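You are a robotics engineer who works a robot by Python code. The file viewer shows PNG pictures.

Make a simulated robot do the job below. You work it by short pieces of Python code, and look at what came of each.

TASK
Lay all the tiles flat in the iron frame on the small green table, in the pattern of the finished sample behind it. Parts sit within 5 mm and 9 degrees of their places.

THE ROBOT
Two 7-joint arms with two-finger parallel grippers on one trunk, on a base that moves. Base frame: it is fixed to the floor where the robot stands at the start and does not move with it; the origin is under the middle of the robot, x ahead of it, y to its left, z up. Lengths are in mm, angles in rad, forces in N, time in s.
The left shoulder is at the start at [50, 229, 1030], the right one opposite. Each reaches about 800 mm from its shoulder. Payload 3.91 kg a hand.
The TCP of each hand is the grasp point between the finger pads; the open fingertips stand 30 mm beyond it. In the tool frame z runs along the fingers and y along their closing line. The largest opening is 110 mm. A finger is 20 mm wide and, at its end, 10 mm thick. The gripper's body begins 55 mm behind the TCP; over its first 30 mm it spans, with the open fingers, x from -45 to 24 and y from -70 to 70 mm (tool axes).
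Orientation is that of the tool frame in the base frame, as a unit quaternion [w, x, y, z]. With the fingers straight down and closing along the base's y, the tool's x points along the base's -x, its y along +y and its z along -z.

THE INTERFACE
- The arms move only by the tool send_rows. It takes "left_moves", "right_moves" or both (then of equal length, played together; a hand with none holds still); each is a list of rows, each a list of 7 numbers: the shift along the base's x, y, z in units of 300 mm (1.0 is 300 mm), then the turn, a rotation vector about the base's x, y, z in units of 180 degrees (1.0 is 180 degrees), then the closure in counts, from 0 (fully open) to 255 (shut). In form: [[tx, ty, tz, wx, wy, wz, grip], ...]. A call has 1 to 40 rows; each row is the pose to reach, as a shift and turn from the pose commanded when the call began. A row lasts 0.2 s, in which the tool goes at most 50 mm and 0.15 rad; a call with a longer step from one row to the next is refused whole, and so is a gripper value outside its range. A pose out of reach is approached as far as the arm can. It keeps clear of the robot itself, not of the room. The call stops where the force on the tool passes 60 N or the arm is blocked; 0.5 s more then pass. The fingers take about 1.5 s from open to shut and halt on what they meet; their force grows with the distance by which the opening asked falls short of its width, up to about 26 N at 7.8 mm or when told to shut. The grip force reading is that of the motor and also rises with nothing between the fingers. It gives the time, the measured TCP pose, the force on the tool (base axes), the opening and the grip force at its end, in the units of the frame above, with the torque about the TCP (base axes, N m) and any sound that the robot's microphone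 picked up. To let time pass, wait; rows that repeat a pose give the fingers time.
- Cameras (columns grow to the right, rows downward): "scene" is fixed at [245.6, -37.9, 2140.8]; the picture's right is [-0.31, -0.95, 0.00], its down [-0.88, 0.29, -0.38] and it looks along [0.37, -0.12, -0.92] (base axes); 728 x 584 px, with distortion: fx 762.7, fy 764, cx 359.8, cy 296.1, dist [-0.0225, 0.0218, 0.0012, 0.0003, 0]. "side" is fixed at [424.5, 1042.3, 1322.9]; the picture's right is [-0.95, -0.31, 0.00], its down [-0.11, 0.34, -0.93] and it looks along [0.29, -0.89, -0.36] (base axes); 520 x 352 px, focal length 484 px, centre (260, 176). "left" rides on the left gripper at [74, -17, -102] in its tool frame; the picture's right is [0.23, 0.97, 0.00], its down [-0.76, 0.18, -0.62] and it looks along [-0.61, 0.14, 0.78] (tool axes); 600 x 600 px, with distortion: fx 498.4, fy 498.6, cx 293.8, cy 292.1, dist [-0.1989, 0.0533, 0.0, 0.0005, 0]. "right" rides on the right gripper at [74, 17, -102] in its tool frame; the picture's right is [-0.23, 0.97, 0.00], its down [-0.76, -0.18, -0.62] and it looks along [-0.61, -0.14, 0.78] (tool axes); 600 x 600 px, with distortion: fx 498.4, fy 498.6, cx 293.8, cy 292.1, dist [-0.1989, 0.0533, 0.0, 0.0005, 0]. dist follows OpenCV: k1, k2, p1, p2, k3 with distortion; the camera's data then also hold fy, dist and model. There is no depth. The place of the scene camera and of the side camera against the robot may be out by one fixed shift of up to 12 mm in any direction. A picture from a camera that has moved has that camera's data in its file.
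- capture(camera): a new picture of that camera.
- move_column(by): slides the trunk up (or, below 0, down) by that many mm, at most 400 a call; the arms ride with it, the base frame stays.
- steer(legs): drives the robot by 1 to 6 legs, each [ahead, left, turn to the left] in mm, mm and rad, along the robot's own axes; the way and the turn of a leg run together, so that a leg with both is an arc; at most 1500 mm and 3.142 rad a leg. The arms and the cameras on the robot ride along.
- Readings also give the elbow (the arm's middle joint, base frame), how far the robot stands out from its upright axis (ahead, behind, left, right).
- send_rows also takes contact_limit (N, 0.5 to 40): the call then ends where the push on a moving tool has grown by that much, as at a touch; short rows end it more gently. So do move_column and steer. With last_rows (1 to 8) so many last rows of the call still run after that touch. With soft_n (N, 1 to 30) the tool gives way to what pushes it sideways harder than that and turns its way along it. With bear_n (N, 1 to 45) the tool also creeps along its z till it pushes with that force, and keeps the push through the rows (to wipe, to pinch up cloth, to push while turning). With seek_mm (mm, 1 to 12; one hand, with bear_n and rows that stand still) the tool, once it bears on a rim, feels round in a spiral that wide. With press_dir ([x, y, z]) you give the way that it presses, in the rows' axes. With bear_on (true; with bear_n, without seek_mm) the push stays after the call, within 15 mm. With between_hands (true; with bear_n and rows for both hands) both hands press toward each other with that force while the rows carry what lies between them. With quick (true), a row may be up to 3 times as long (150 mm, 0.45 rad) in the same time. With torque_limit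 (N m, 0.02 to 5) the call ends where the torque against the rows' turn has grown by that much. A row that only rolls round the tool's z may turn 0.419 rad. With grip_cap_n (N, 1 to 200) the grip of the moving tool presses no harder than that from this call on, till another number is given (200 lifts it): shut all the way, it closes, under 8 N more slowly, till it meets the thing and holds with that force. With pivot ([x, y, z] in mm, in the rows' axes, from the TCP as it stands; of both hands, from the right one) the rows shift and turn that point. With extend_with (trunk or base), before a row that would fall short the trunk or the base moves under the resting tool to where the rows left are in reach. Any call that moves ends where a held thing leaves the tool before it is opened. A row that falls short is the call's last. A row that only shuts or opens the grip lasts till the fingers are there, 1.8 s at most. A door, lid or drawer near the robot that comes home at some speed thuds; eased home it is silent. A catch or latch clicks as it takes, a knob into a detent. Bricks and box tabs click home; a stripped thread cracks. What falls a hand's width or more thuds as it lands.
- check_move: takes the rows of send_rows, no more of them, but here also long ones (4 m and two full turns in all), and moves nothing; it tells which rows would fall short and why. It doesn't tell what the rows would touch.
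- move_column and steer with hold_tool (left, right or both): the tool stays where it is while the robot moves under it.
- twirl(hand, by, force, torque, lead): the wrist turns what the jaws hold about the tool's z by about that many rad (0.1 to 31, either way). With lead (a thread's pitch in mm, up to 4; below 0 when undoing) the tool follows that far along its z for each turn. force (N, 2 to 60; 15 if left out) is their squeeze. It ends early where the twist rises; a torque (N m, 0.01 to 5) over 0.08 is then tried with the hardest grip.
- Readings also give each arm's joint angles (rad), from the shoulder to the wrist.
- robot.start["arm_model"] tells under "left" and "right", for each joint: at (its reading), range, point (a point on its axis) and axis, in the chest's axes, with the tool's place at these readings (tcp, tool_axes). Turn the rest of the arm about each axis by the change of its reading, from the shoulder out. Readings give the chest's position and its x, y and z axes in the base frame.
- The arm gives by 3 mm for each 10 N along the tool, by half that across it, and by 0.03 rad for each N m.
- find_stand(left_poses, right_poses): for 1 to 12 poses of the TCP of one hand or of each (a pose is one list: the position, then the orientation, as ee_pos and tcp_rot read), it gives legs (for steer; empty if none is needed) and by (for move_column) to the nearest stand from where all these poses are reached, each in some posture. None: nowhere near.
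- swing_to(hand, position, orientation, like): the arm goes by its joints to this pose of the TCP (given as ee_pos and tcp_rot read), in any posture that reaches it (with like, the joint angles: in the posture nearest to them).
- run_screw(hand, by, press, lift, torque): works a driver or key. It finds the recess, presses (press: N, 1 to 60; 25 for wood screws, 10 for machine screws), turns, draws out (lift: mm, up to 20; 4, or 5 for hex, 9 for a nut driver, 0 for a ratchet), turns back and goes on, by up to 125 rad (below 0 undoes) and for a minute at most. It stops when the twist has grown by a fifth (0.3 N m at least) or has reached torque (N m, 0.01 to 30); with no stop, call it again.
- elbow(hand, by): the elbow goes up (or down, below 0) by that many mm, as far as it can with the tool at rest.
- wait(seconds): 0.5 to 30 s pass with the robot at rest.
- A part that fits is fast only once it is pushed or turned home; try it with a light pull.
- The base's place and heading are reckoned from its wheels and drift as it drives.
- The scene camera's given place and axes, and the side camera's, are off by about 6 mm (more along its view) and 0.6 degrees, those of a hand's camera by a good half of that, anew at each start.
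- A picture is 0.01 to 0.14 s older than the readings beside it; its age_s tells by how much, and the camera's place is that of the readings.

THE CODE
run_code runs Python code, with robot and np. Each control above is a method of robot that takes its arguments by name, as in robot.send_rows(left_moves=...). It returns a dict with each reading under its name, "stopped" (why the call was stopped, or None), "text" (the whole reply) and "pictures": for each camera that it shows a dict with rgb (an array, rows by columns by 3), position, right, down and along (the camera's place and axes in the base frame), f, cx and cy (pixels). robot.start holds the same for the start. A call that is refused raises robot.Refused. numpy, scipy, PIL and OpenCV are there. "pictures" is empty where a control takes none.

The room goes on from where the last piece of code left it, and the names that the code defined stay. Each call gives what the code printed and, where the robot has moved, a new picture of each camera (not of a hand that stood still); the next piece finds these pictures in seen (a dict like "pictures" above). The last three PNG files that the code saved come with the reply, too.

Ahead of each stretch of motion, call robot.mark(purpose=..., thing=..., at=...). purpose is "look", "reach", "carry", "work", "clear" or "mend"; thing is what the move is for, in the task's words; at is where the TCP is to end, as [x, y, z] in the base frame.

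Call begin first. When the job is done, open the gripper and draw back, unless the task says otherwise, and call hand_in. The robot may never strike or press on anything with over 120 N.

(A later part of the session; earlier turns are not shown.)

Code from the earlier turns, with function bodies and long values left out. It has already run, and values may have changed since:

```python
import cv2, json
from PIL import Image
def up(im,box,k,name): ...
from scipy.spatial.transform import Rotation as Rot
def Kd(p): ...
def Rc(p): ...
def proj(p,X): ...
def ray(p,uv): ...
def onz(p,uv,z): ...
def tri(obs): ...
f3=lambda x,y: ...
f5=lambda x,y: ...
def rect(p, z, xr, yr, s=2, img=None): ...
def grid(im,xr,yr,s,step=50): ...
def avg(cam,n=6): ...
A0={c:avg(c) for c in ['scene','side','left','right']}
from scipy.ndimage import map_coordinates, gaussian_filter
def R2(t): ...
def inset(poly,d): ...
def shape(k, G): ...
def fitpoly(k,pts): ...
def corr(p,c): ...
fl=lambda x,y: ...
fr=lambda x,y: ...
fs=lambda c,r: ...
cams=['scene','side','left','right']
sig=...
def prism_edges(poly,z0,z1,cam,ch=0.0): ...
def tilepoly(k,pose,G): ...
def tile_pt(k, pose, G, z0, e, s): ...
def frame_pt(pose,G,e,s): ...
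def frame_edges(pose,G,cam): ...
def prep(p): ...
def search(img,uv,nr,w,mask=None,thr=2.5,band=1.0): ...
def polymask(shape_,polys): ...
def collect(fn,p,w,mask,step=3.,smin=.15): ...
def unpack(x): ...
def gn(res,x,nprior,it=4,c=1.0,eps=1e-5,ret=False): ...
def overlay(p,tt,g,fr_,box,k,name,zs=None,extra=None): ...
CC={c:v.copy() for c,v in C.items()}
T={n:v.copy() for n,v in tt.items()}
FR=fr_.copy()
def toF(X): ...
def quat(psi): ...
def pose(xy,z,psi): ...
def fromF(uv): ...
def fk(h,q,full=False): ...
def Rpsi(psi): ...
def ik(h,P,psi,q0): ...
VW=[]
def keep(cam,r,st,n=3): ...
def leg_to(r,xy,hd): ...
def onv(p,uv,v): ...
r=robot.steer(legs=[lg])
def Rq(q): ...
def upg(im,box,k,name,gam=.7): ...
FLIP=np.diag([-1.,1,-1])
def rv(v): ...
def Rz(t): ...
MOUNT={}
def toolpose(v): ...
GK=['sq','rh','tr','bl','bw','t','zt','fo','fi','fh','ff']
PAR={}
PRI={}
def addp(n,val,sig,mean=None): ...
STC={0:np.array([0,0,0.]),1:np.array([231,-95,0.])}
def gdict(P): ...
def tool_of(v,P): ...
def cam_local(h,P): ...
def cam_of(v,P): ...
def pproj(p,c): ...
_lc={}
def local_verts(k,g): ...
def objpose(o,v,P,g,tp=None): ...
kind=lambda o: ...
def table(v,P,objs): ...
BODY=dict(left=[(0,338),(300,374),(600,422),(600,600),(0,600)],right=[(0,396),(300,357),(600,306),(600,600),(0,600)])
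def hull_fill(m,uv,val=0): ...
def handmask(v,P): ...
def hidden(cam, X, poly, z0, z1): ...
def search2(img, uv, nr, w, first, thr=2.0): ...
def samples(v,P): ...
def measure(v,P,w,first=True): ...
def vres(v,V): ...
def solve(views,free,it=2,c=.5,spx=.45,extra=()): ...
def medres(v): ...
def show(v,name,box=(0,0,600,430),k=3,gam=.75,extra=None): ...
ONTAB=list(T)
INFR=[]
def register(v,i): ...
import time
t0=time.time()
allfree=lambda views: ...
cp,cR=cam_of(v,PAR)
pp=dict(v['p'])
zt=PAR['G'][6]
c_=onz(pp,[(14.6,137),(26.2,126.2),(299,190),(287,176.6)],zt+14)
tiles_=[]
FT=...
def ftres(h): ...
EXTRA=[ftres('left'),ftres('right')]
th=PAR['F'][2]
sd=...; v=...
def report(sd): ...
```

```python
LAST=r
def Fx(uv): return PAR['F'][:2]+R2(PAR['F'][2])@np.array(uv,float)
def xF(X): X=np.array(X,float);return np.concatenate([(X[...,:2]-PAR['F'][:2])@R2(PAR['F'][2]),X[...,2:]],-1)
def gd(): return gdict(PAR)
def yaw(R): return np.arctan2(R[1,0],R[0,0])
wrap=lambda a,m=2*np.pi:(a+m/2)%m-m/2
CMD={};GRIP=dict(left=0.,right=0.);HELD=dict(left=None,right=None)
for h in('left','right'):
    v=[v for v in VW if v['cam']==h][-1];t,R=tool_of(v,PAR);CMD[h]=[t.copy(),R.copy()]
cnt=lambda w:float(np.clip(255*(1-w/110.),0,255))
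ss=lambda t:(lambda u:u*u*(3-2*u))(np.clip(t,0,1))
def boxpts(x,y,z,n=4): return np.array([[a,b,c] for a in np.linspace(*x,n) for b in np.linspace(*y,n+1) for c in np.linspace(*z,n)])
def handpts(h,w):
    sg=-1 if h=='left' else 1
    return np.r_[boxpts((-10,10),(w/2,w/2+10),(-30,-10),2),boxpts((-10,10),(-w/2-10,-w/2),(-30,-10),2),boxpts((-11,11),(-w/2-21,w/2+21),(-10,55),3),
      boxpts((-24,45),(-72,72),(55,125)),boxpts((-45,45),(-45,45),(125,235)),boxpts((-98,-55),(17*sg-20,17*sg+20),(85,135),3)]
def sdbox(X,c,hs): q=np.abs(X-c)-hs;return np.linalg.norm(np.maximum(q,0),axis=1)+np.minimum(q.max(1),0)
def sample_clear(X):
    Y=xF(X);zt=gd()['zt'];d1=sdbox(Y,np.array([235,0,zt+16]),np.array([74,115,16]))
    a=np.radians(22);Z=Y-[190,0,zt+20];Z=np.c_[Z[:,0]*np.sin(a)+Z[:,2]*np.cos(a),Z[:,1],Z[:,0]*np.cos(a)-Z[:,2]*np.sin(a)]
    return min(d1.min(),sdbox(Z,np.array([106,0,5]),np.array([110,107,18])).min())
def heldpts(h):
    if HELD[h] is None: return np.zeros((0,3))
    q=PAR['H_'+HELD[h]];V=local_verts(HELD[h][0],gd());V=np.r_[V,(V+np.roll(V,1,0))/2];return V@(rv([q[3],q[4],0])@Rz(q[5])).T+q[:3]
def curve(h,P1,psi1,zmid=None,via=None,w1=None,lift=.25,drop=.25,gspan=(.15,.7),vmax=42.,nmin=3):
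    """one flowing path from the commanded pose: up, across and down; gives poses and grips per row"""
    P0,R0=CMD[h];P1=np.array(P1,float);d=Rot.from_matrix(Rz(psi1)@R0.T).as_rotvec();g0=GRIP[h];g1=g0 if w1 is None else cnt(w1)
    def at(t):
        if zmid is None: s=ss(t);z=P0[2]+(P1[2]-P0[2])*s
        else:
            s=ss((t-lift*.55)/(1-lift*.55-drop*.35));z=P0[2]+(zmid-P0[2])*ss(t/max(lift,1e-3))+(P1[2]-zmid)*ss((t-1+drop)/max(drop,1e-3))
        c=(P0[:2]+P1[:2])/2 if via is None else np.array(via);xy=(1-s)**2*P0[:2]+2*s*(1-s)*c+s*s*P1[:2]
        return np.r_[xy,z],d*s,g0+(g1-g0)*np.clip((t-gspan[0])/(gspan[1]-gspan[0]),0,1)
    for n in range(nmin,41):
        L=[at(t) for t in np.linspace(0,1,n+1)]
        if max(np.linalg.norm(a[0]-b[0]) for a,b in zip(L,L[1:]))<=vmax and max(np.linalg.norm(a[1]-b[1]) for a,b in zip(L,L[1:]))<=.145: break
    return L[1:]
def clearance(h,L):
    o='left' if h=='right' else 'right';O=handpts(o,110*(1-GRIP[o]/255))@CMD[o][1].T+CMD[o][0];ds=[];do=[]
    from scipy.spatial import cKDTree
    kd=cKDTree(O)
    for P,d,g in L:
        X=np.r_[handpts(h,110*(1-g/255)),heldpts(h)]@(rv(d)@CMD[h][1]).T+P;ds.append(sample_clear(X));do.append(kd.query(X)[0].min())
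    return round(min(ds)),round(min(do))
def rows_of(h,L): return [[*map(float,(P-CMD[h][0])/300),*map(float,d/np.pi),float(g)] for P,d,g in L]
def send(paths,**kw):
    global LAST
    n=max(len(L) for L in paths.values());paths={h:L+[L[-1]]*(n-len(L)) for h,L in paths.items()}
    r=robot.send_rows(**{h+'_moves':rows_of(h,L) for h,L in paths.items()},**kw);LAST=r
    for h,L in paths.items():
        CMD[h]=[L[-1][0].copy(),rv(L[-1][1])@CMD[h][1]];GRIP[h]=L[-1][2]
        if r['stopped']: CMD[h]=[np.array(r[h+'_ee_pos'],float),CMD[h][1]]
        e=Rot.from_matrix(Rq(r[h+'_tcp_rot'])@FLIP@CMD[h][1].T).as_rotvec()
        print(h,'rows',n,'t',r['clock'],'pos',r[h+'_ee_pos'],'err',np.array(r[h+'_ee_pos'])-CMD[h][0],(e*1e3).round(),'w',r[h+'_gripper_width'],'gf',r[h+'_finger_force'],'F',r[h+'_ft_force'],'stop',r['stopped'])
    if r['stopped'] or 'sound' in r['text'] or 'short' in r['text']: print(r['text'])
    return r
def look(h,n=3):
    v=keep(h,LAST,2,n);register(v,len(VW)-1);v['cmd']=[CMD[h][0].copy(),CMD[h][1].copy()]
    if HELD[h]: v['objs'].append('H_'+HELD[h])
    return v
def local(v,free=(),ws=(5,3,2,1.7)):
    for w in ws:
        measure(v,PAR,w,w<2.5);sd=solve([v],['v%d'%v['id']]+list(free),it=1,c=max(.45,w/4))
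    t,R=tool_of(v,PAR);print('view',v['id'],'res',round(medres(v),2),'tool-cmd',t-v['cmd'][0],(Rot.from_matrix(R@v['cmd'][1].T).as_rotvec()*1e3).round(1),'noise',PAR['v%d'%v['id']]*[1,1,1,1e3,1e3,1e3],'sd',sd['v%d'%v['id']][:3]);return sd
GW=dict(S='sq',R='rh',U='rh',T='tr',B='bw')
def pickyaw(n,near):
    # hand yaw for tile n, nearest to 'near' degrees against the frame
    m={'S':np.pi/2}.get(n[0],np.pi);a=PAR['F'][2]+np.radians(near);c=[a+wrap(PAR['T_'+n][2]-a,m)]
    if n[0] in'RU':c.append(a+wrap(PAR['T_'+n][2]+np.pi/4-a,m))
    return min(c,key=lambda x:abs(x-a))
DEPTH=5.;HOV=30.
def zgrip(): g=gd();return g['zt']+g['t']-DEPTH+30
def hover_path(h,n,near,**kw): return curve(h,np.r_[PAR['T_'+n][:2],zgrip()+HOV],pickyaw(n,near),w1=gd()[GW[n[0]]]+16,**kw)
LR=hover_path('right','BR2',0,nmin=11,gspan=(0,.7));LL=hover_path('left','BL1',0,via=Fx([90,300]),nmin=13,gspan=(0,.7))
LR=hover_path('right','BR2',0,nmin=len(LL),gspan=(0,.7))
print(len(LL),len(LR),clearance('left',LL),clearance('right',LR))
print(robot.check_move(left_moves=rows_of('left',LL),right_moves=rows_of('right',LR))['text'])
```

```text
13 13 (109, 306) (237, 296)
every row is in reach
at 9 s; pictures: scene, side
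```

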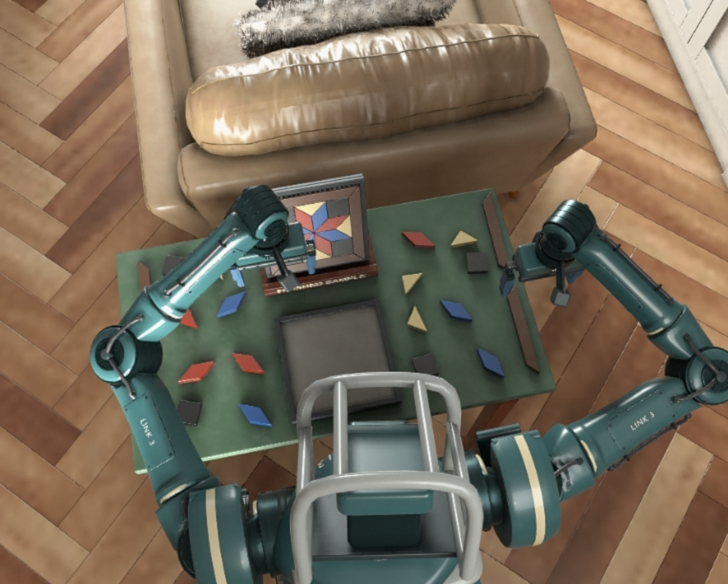

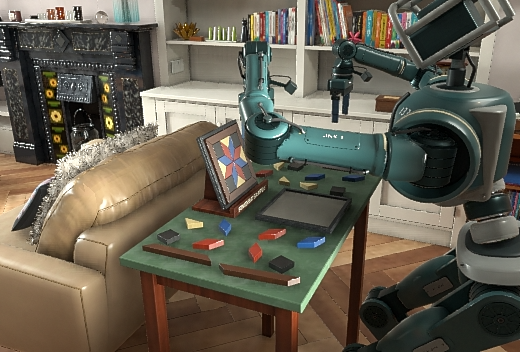

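```python
def mark(p,thing,at): robot.mark(purpose=p,thing=thing,at=[round(float(a),1) for a in at])
NAME=dict(B='brown border tile',S='black square tile',T='yellow triangle tile',R='red rhombus tile',U='blue rhombus tile')
mark('reach',NAME['B'],LR[-1][0])
r=send(dict(left=LL,right=LR));print(r['text'])
vR=look('right');vL=look('left')
local(vR,ws=(8,5,3,2));local(vL,ws=(8,5,3,2))
show(vR,'a.png');show(vL,'b.png')
```

```text
left rows 13 t 12.0 pos [911.7, 171.4, 826.9] err [-0.25 -1.08  0.24] [-4.  0. -4.] w 37.1 gf 0.0 F [0.5, -0.1, 0.0] stop None
right rows 13 t 12.0 pos [636.4, -509.0, 825.8] err [ 0.24  0.57 -0.86] [ 2. -2. -2.] w 36.2 gf 0.0 F [0.0, -0.1, 0.1] stop None
clock: 12.0
left_ee_pos: [911.7, 171.4, 826.9]
left_tcp_rot: [0.0, 0.047, 0.999, -0.002]
left_ft_force: [0.5, -0.1, 0.0]
left_wrist_torque: [0.01, 0.0, 0.02]
left_gripper_width: 37.1
left_finger_force: 0.0
left_joint angles: [1.503, 0.808, -1.503, 1.218, 1.524, -1.571, 0.421]
left_elbow: [642.5, 302.9, 1016.8]
right_ee_pos: [636.4, -509.0, 825.8]
right_tcp_rot: [0.001, 0.065, 0.998, 0.001]
right_ft_force: [0.0, -0.1, 0.1]
right_wrist_torque: [-0.01, 0.01, 0.01]
right_gripper_width: 36.2
right_finger_force: 0.0
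right_joint angles: [1.62, 1.445, -1.676, 2.094, 1.548, -1.52, 0.674]
right_elbow: [368.6, -645.3, 1033.3]
left joints allow a turn about the tool's z of: [3.316, -2.443]
right joints allow a turn about the tool's z of: [2.269, -3.665]
trunk travel left (down, up): [-251.0, 252.0]
robot x, y, heading: [314.5, -108.8, -0.101]
stands out: [607.0, 295.0, 500.0, 596.0]
chest position: [318.7, -105.3, 1031.6]
chest axes: [[0.9944, -0.1055, 0.0001], [0.1055, 0.9944, 0.0], [0.0, 0.0, 1.0]]
view 9 res 0.29 tool-cmd [ 0.02 -0.39 -0.74] [-0.4 -0.6  0.6] noise [-0.3  -0.9  -0.08 -1.26 -0.11  1.36] sd [0.14 0.1  0.18]
view 10 res 0.44 tool-cmd [ 0.7  -0.19  0.19] [-4.4 -0.1 -4.5] noise [ 0.88  0.96  0.23  0.17 -0.15 -0.21] sd [0.16 0.09 0.2 ]
at 12 s; pictures: scene, right, left, side, a.png, b.png
```

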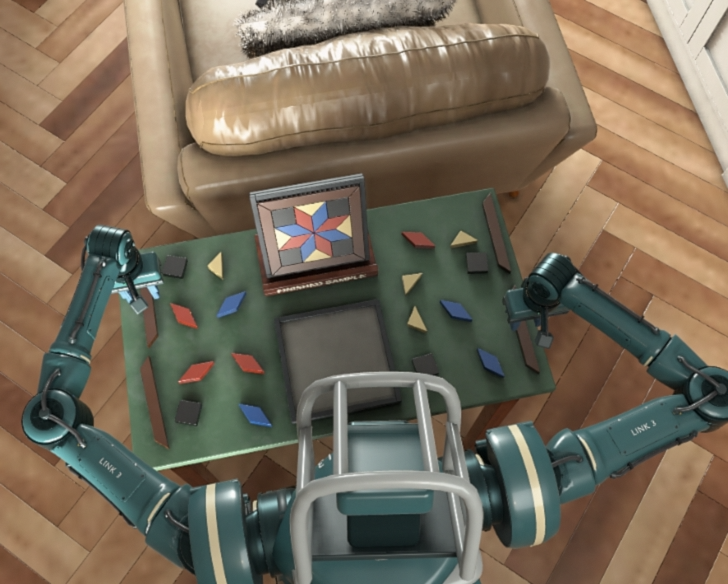

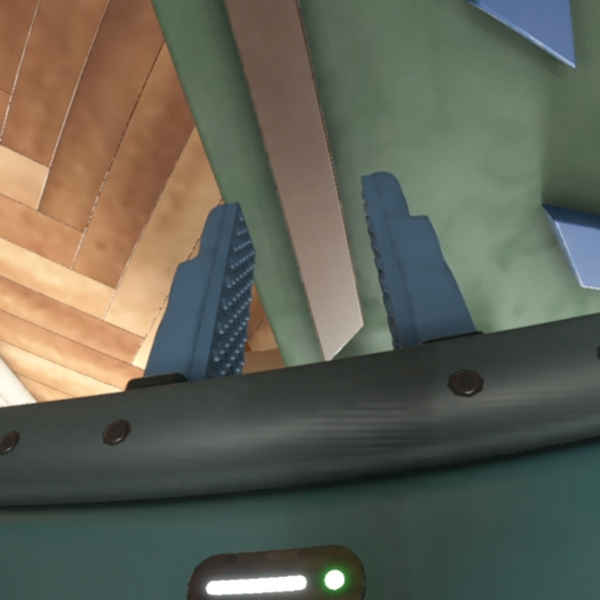

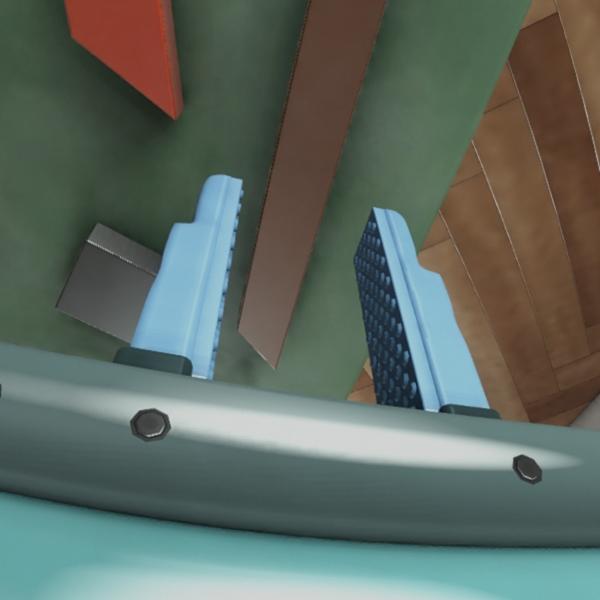

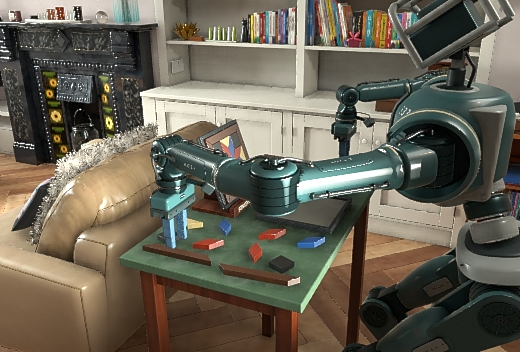

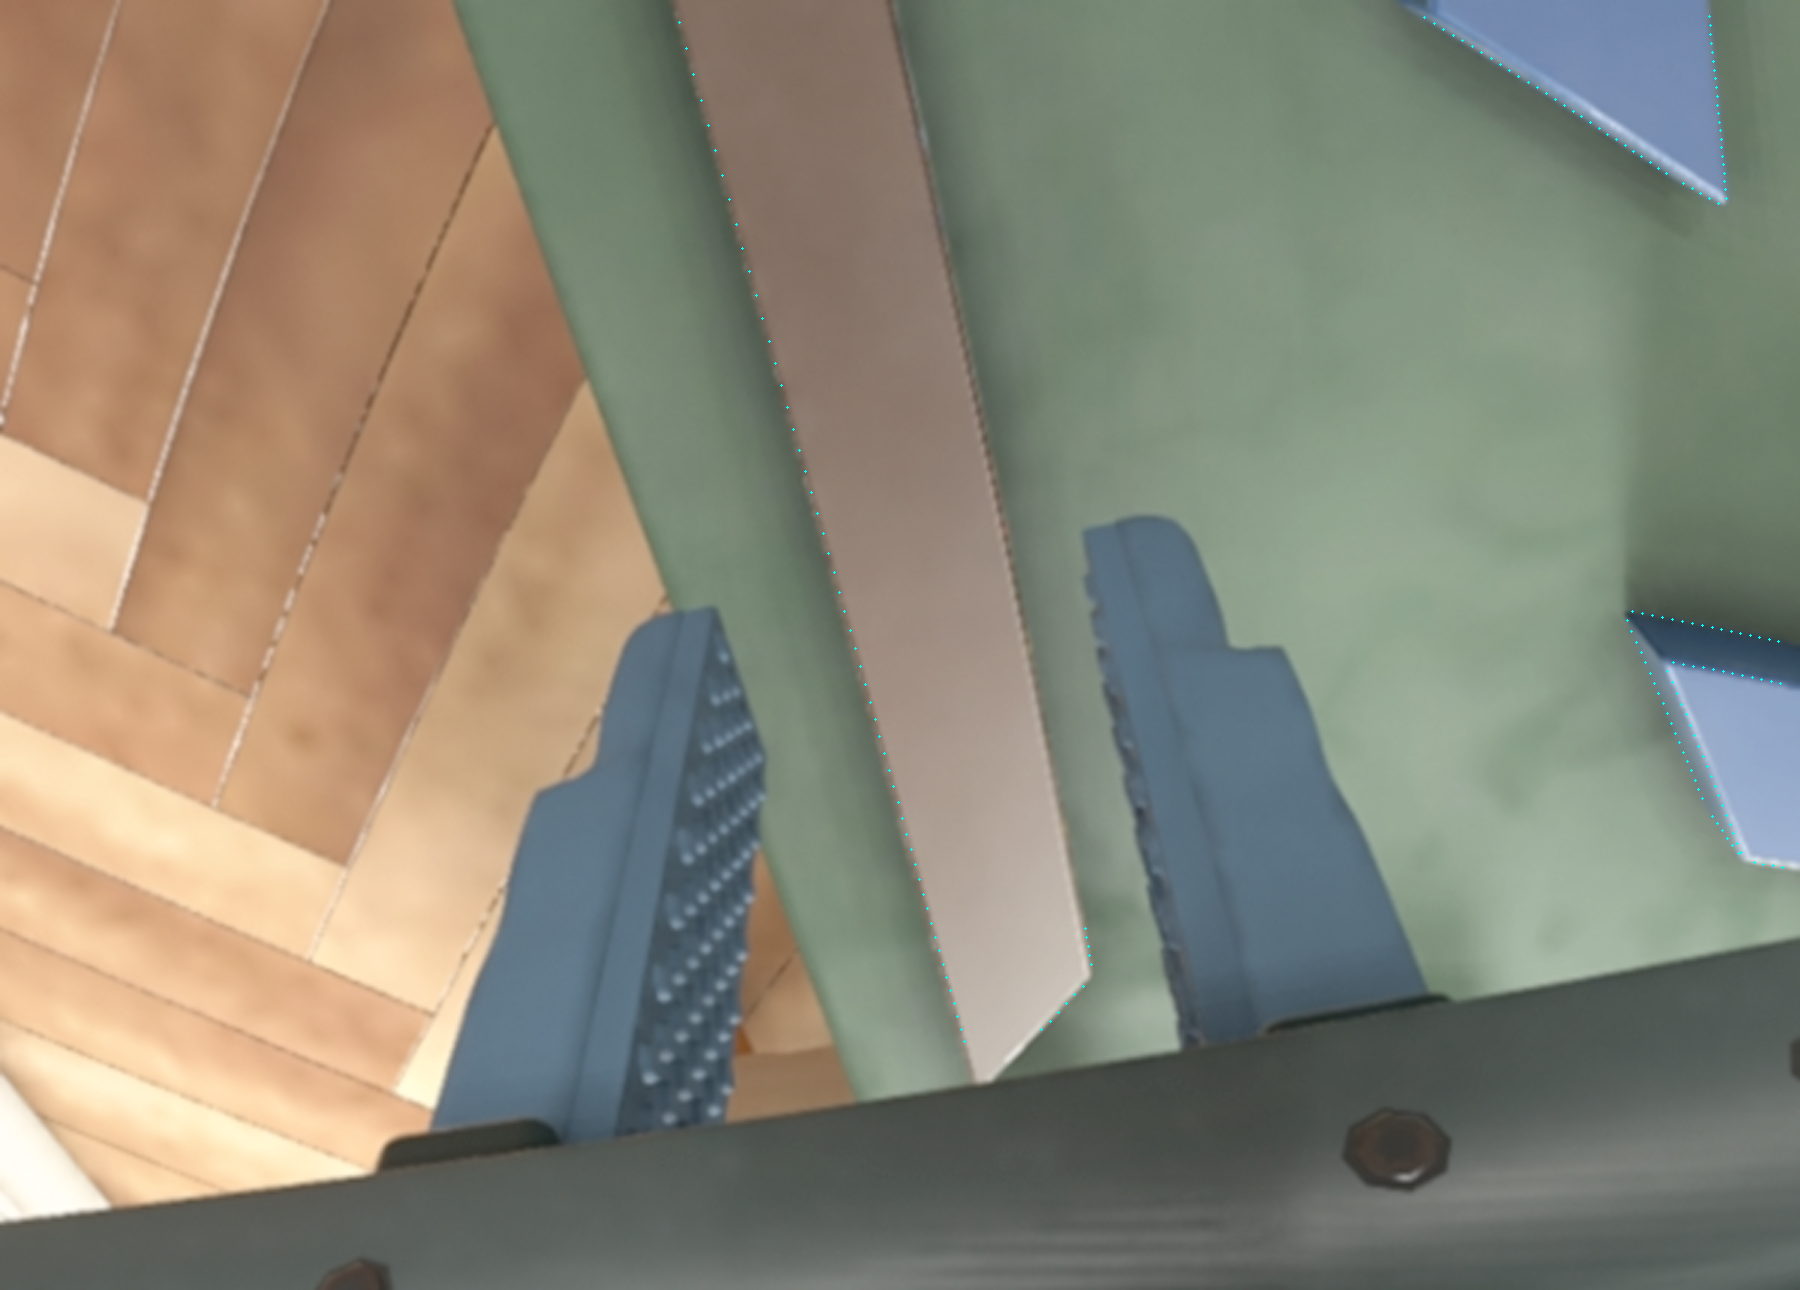

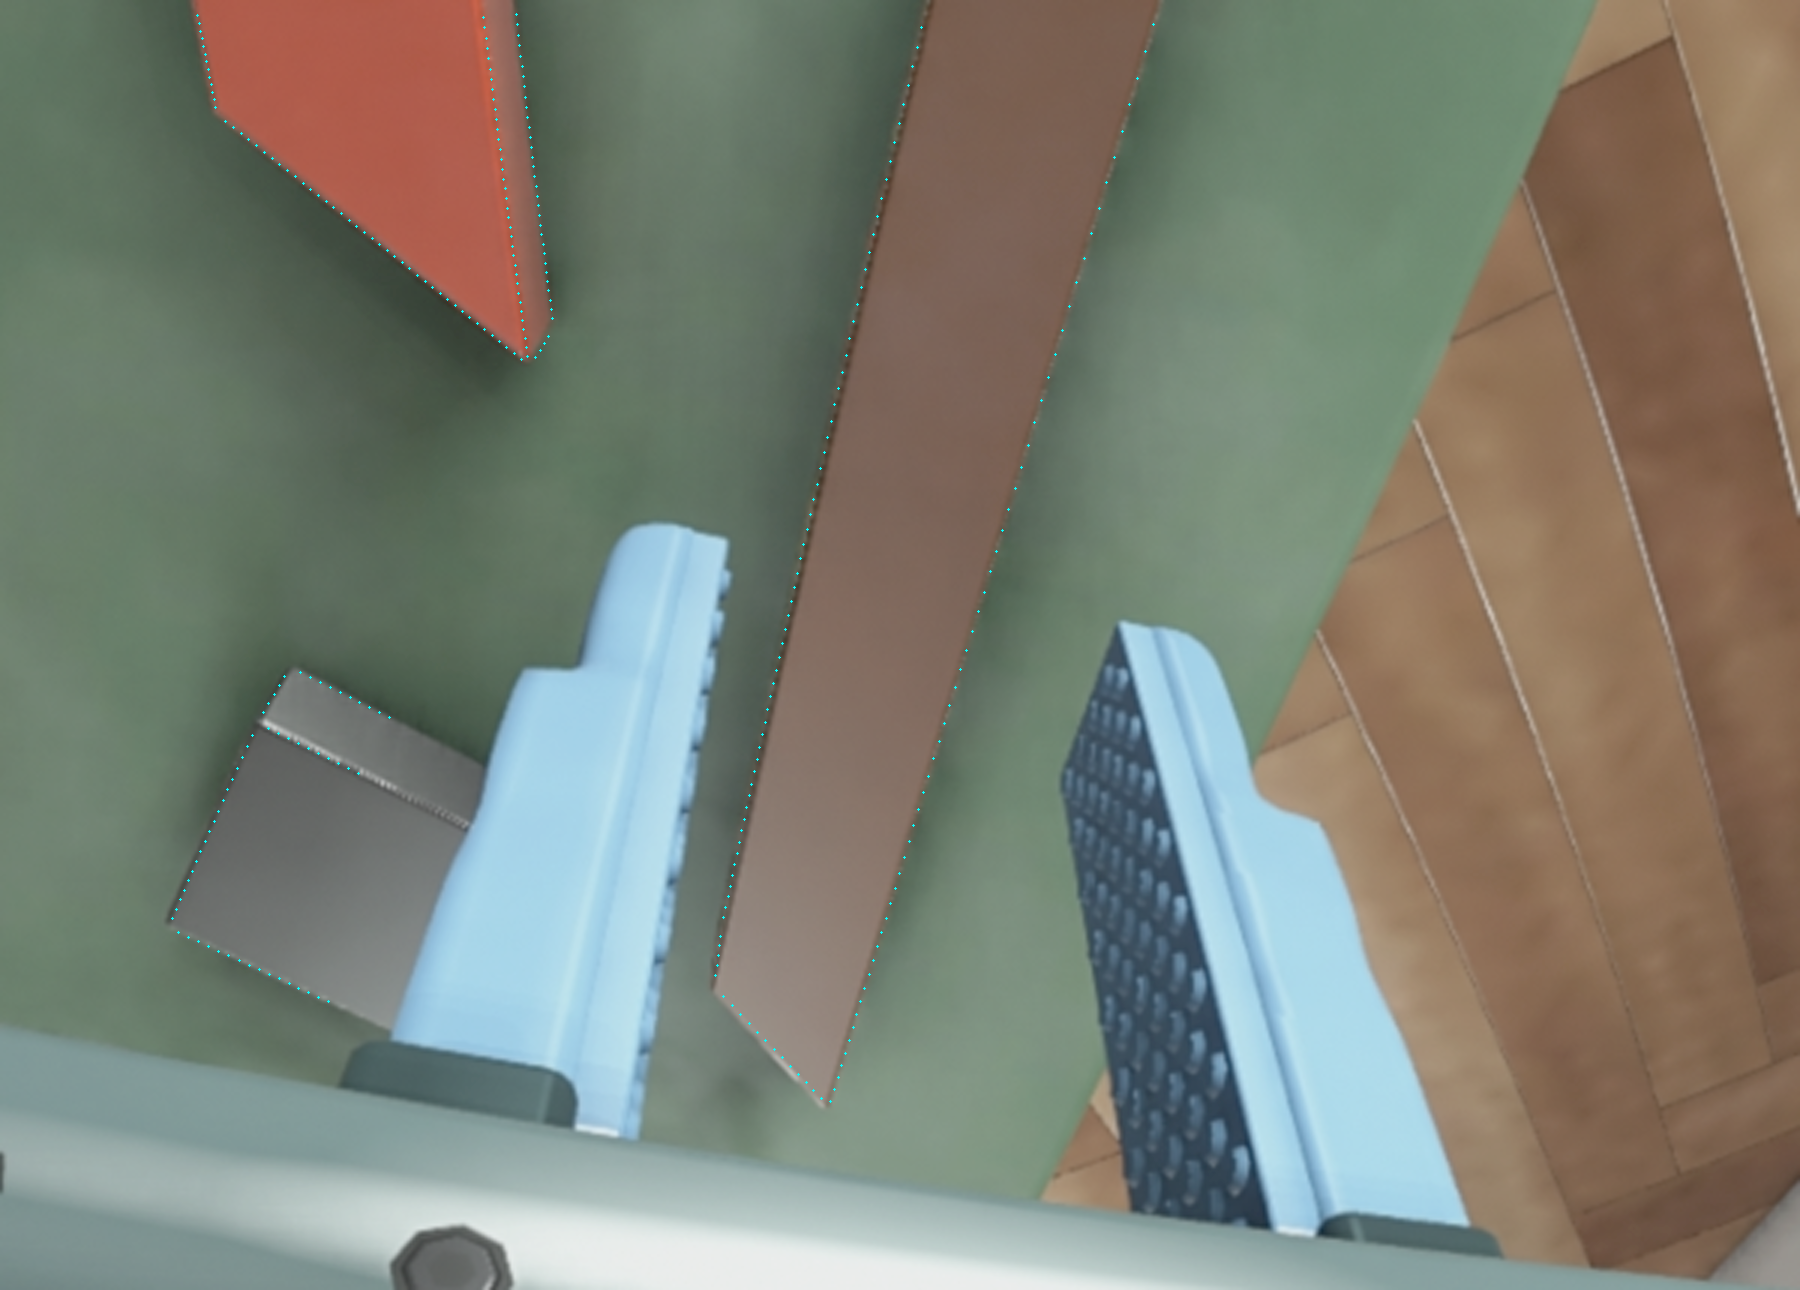

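```python
CH=.8
def gdict(P): g=dict(zip(GK,P['G']));g['ch']=CH;return g
_lc.clear()
def local_verts(k,g):
    key=(k,g['ch'])+tuple(g[a] for a in GK if a!='zt')
    if key not in _lc:
        if len(_lc)>3000:_lc.clear()
        if k=='F':
            q=np.array([[-1,-1],[1,-1],[1,1],[-1,1.]])/2
            V=np.r_[np.c_[q*g['fo'],[0.4]*4],np.c_[q*(g['fo']-.4),[g['fh']-.35]*4],np.c_[q*g['fi'],[g['ff']]*4],np.c_[q*(g['fi']+.4),[g['fh']-.35]*4]]
        else:
            sh=shape(k,g);n=len(sh);ch=g['ch']   # lower rim, middle of the top bevel, upper rim
            V=np.r_[np.c_[sh,[.8*ch]*n],np.c_[inset(sh,.5*ch),[g['t']-.5*ch]*n],np.c_[inset(sh,.05*ch),[g['t']-.9*ch]*n]]
        _lc[key]=V
    return _lc[key]
import inspect
def samples(v,P):
    g=gdict(P);objs=v['objs'];cp,cR=cam_of(v,P);tb=table(v,P,objs);p=v['p'];hand='P' in v;rows=[];off=0
    for oi,(o,V) in enumerate(zip(objs,tb)):
        t,R=objpose(o,v,P,g);c=(cp-t)@R;E=[];L=local_verts(kind(o),g)
        if o=='F':
            for i,nr in enumerate([(0,-1),(1,0),(0,1),(-1,0)]):
                j=(i+1)%4;d=c[:2]@np.array(nr);do=(d-g['fo']/2)/c[2];di=(g['fi']/2-d)/c[2]
                if do>.05:E.append((i,j,0,.5))
                if do<-.02:E.append((4+i,4+j,0,.8))
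                if do>.3:E.append((4+i,4+j,0,.4))
                if di>.1:E.append((8+i,8+j,0,.9))
                if di<-.02:E.append((12+i,12+j,0,1))
                if di>.3:E.append((12+i,12+j,0,.4))
        else:
            n=len(L)//3;e=np.roll(L[:n,:2],-1,0)-L[:n,:2];N=np.c_[e[:,1],-e[:,0]]/np.linalg.norm(e,axis=1)[:,None];vis=((c[:2]-L[:n,:2])*N).sum(1)/c[2]
            for i in range(n):
                j=(i+1)%n
                if vis[i]<=0: E.append((2*n+i,2*n+j,0,1))
                else: E.append((i,j,0,.9))
                if vis[i]>.1 and v['cam']!='scene':E.append((n+i,n+j,0,.55))
                if (vis[i]>0)!=(vis[i-1]>0) and hand:E.append((i,2*n+i,0,.2))
        cen=V[len(V)//3:2*len(V)//3].mean(0)
        for i,j,first,wt in E:
            A,B=V[i],V[j];Lp=np.linalg.norm(A[:2]/max(A[2],30)-B[:2]/max(B[2],30))*p['f']
            if Lp<7: continue
            m=min(.35,(5 if hand else 2.5)/Lp);s=np.linspace(m,1-m,int(np.clip(Lp/4,2,110)))
            rows.append(np.c_[np.full(len(s),off+i),np.full(len(s),off+j),s,np.full(len(s),oi),np.full(len(s),first),np.full(len(s),wt),np.tile(cen,(len(s),1))])
        off+=len(V)
    rows=np.concatenate(rows);V=np.concatenate(tb);a=rows[:,0].astype(int);b=rows[:,1].astype(int);s=rows[:,2:3];oi=rows[:,3].astype(int)
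    X=V[a]*(1-s)+V[b]*s;uv=pproj(p,X);H_,Wd=p['rgb'].shape[:2]
    ok=(X[:,2]>30)&(np.abs(X[:,:2]).max(1)<X[:,2]*.85)&(uv[:,0]>4)&(uv[:,0]<Wd-5)&(uv[:,1]>4)&(uv[:,1]<H_-5)
    iu=np.clip(uv.round().astype(int),0,[Wd-1,H_-1]);Xw=X@cR+cp
    if hand:
        m=handmask(v,P)
        for ex in v.get('block',[]): cv2.fillPoly(m,[np.array(ex,np.int32)],0)
        ok&=m[iu[:,1],iu[:,0]]>0
    for k,o in enumerate(objs):
        if o[0]=='H':
            m=np.ones((600,600),np.uint8);hull_fill(m,pproj(p,tb[k]));m=cv2.erode(m,np.ones((9,9),np.uint8));ok&=(oi==k)|(m[iu[:,1],iu[:,0]]>0);continue
        t,R=objpose(o,v,P,g);idx=np.where(ok&(oi!=k))[0]
        if o=='F':
            hi,ho=g['fi']/2-.5,g['fo']/2
            for q in range(4):
                poly=np.array([[hi,-ho],[ho,-ho],[ho,ho],[hi,ho]])@R2(q*np.pi/2+P['F'][2]).T+t[:2];ok[idx]&=~hidden(cp,Xw[idx],poly,t[2],t[2]+g['fh'])
        else: ok[idx]&=~hidden(cp,Xw[idx],inset(shape(kind(o),g),-1.0)@R[:2,:2].T+t[:2],t[2]-1,t[2]+g['t']-1.0)
    tg=pproj(p,X+1e-3*(V[b]-V[a]))-uv;tg/=np.linalg.norm(tg,axis=1)[:,None]+1e-12;nr=np.c_[-tg[:,1],tg[:,0]]
    nr*=np.where(((pproj(p,X+.01*(X-rows[:,6:9]))-uv)*nr).sum(1)<0,-1,1)[:,None]
    return dict(a=a[ok],b=b[ok],s=s[ok],oi=oi[ok],first=rows[ok,4]>0,wt=rows[ok,5],uv=uv[ok],nr=nr[ok])
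def glob(views,ws=(3,2,2),quiet=False):
    for w in ws:
        for v in views: measure(v,PAR,w if 'P' in v else 1.3)
        sd=solve(views,allfree(views),it=1,c=.5,extra=EXTRA)
    if not quiet: print([round(medres(v),2) for v in views]);report(sd)
    return sd
glob(VW)
upg(vL['p']['rgb'],(50,20,330,330),5,'a.png')
```

```text
[0.23, 0.21, 0.23, 0.26, 0.19, 0.21, 0.14, 0.26, 0.18, 0.23, 0.38]
{'sq': 41.22, 'rh': 28.89, 'tr': 28.87, 'bl': 184.97, 'bw': 20.16, 't': 14.22, 'zt': 758.28, 'fo': 208.69, 'fi': 188.6, 'fh': 14.97, 'ff': 8.13} [0.11 0.06 0.15 0.35 0.08 0.1  0.52 0.33 0.33 0.33 0.38]
F [ 687.13 -147.83   -6.46] [0.42 0.37 0.  ]
st0 [-2.41 -0.73  0.09] [0.65 0.99 0.  ]
st1 [-0.17 -0.48  0.04] [0.51 0.65 0.  ]
scene [  0.72  -8.45 -15.6    0.1    0.44  -0.43] [4.02 4.12 1.33 0.16 0.15 0.06]
side [-0.79 -7.77 -1.56  0.07  0.07  0.45] [2.94 2.22 3.19 0.08 0.13 0.07]
left [-3.1  -1.92  4.47 -0.15  0.18  0.12] [0.29 0.27 0.42 0.07 0.08 0.07]
right [-2.54  1.74 -2.89  0.26 -0.11 -0.2 ] [0.35 0.31 0.45 0.08 0.09 0.07]
[array([-0.2, -1.2, -0.2,  2.5,  0.5, -1.2, -0.9,  0.3]), array([-0.1, -0.3,  0.6,  1. , -0.2, -0.6, -0.1, -0.3])]
at 12 s; pictures: a.png
```

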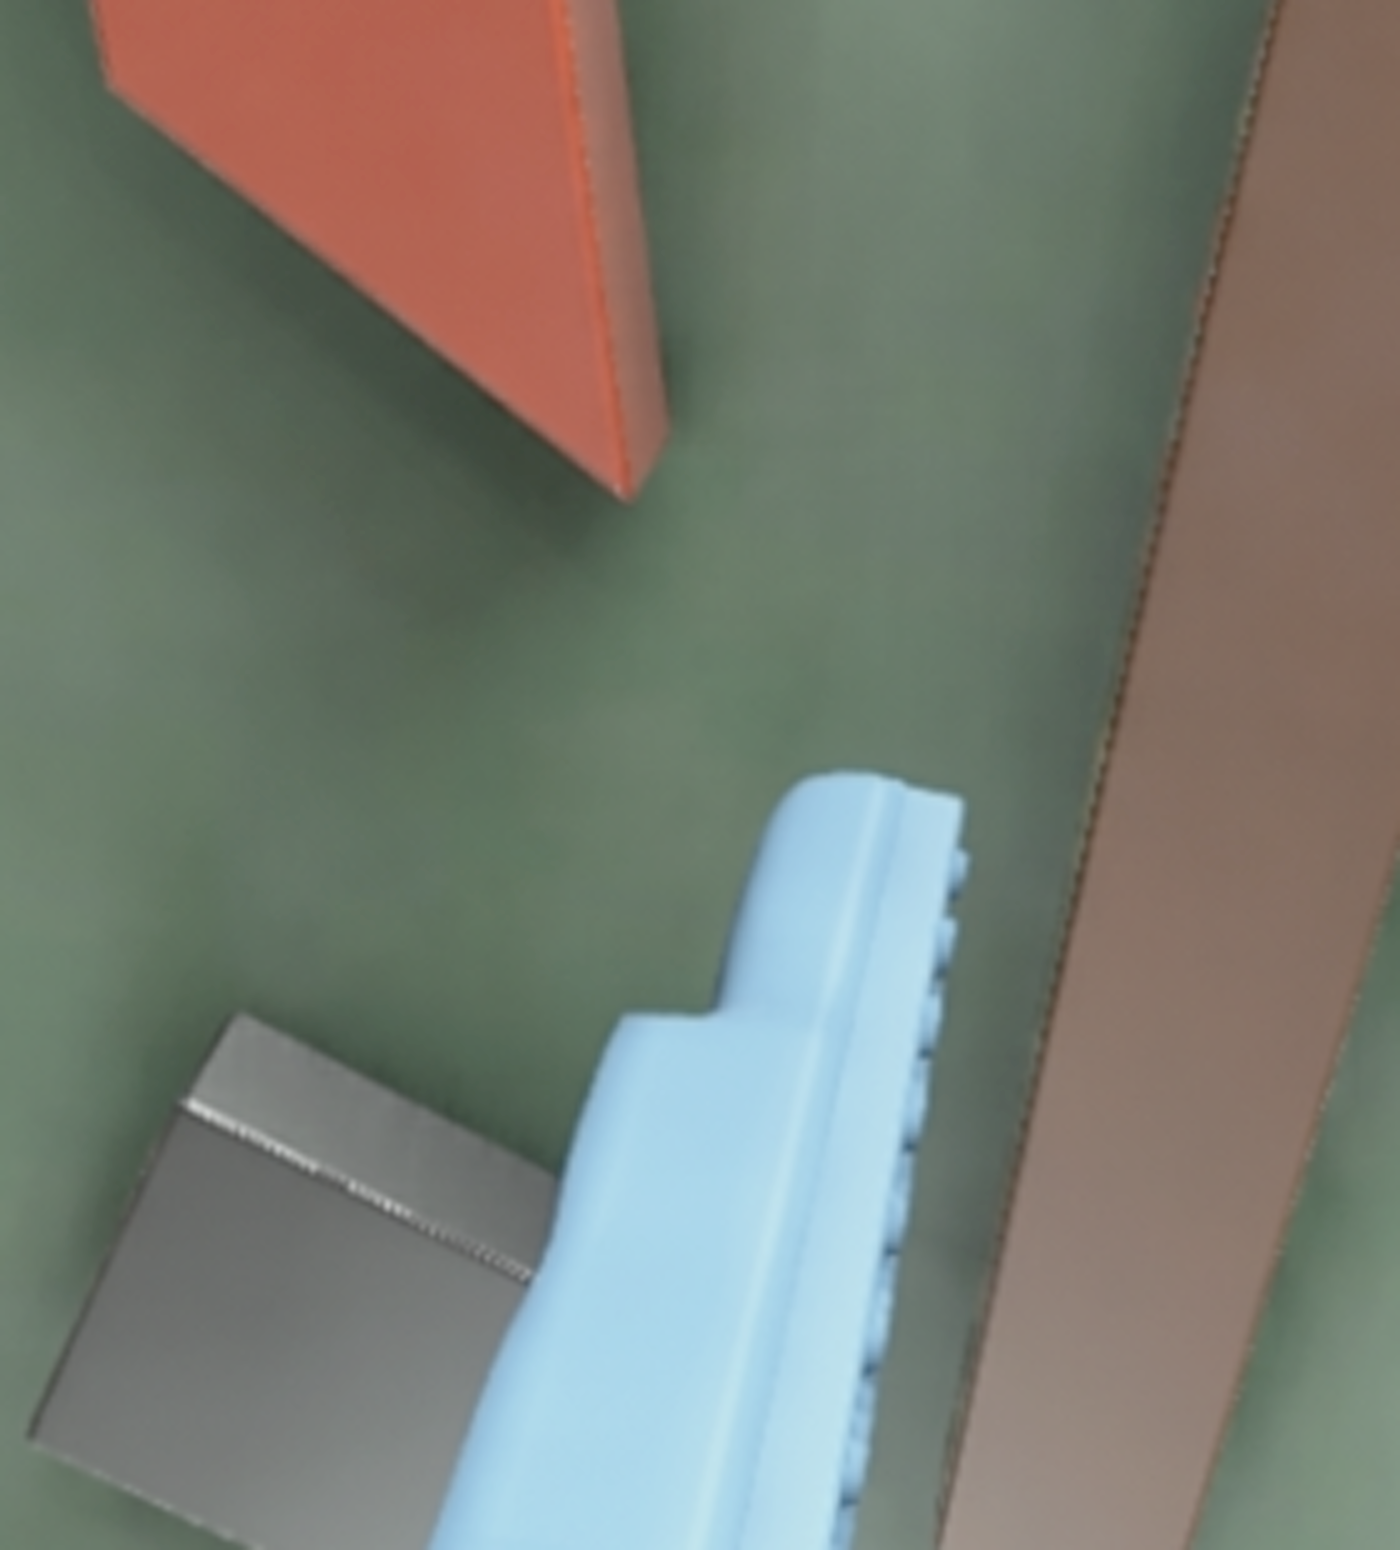

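```python
CH=.6;glob(VW,quiet=True)
def aim(h,v,Pt,Rt):
    """commanded pose that puts the real tool at Pt, Rt, going by the error seen in view v"""
    t,R=tool_of(v,PAR);return CMD[h][0]+(Pt-t),Rot.from_matrix(Rt@R.T).as_rotvec()
def grasp(h,n,near,v,cap=14,depth=None):
    g=gd();w=g[GW[n[0]]];psi=pickyaw(n,near);Pt=np.r_[PAR['T_'+n][:2],zgrip()+(0 if depth is None else DEPTH-depth)];P1,d=aim(h,v,Pt,Rz(psi));P0=CMD[h][0];g0=GRIP[h];g1=cnt(w+9);L=[]
    for t in(.25,.5,.75,1.):
        s=ss(t*1.4);L.append((np.r_[P0[:2]+(P1-P0)[:2]*s,P0[2]+(P1-P0)[2]*ss(t)],d*s,g0+(g1-g0)*t))
    L+=[(P1,d,g1),(P1,d,255.)]
    mark('reach',NAME[n[0]],Pt);r=send({h:L},grip_cap_n=cap)
    ONTAB.remove(n);HELD[h]=n;HZ[n]=g['zt']-Pt[2];dl=wrap(PAR['T_'+n][2]-psi);dl=np.round(dl/(np.pi/4))*np.pi/4
    addp('H_'+n,[0,0,HZ[n],0,0,dl],[1.5,.5,.7,.01,.006,.01]);return r
HZ={}
r=grasp('right','BR2',0,vR)
v=look('right');local(v,['H_BR2'],ws=(4,3,2));print(PAR['H_BR2']*[1,1,1,57.3,57.3,57.3]);show(v,'a.png')
```

```text
right rows 6 t 13.9 pos [636.1, -508.4, 797.9] err [ 0.46  1.03 -0.07] [ 2.  3. -4.] w 20.8 gf 12.6 F [-0.1, -0.4, -0.7] stop None
view 11 res 0.21 tool-cmd [ 0.25 -0.35  0.3 ] [ 0.9  3.3 -2.4] noise [ 0.05 -0.82  0.08 -0.07 -0.37  0.41] sd [0.17 0.12 0.28]
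[  0.01   0.42 -38.58   0.36   0.07  -0.23]
at 14 s; pictures: scene, right, side, a.png
```

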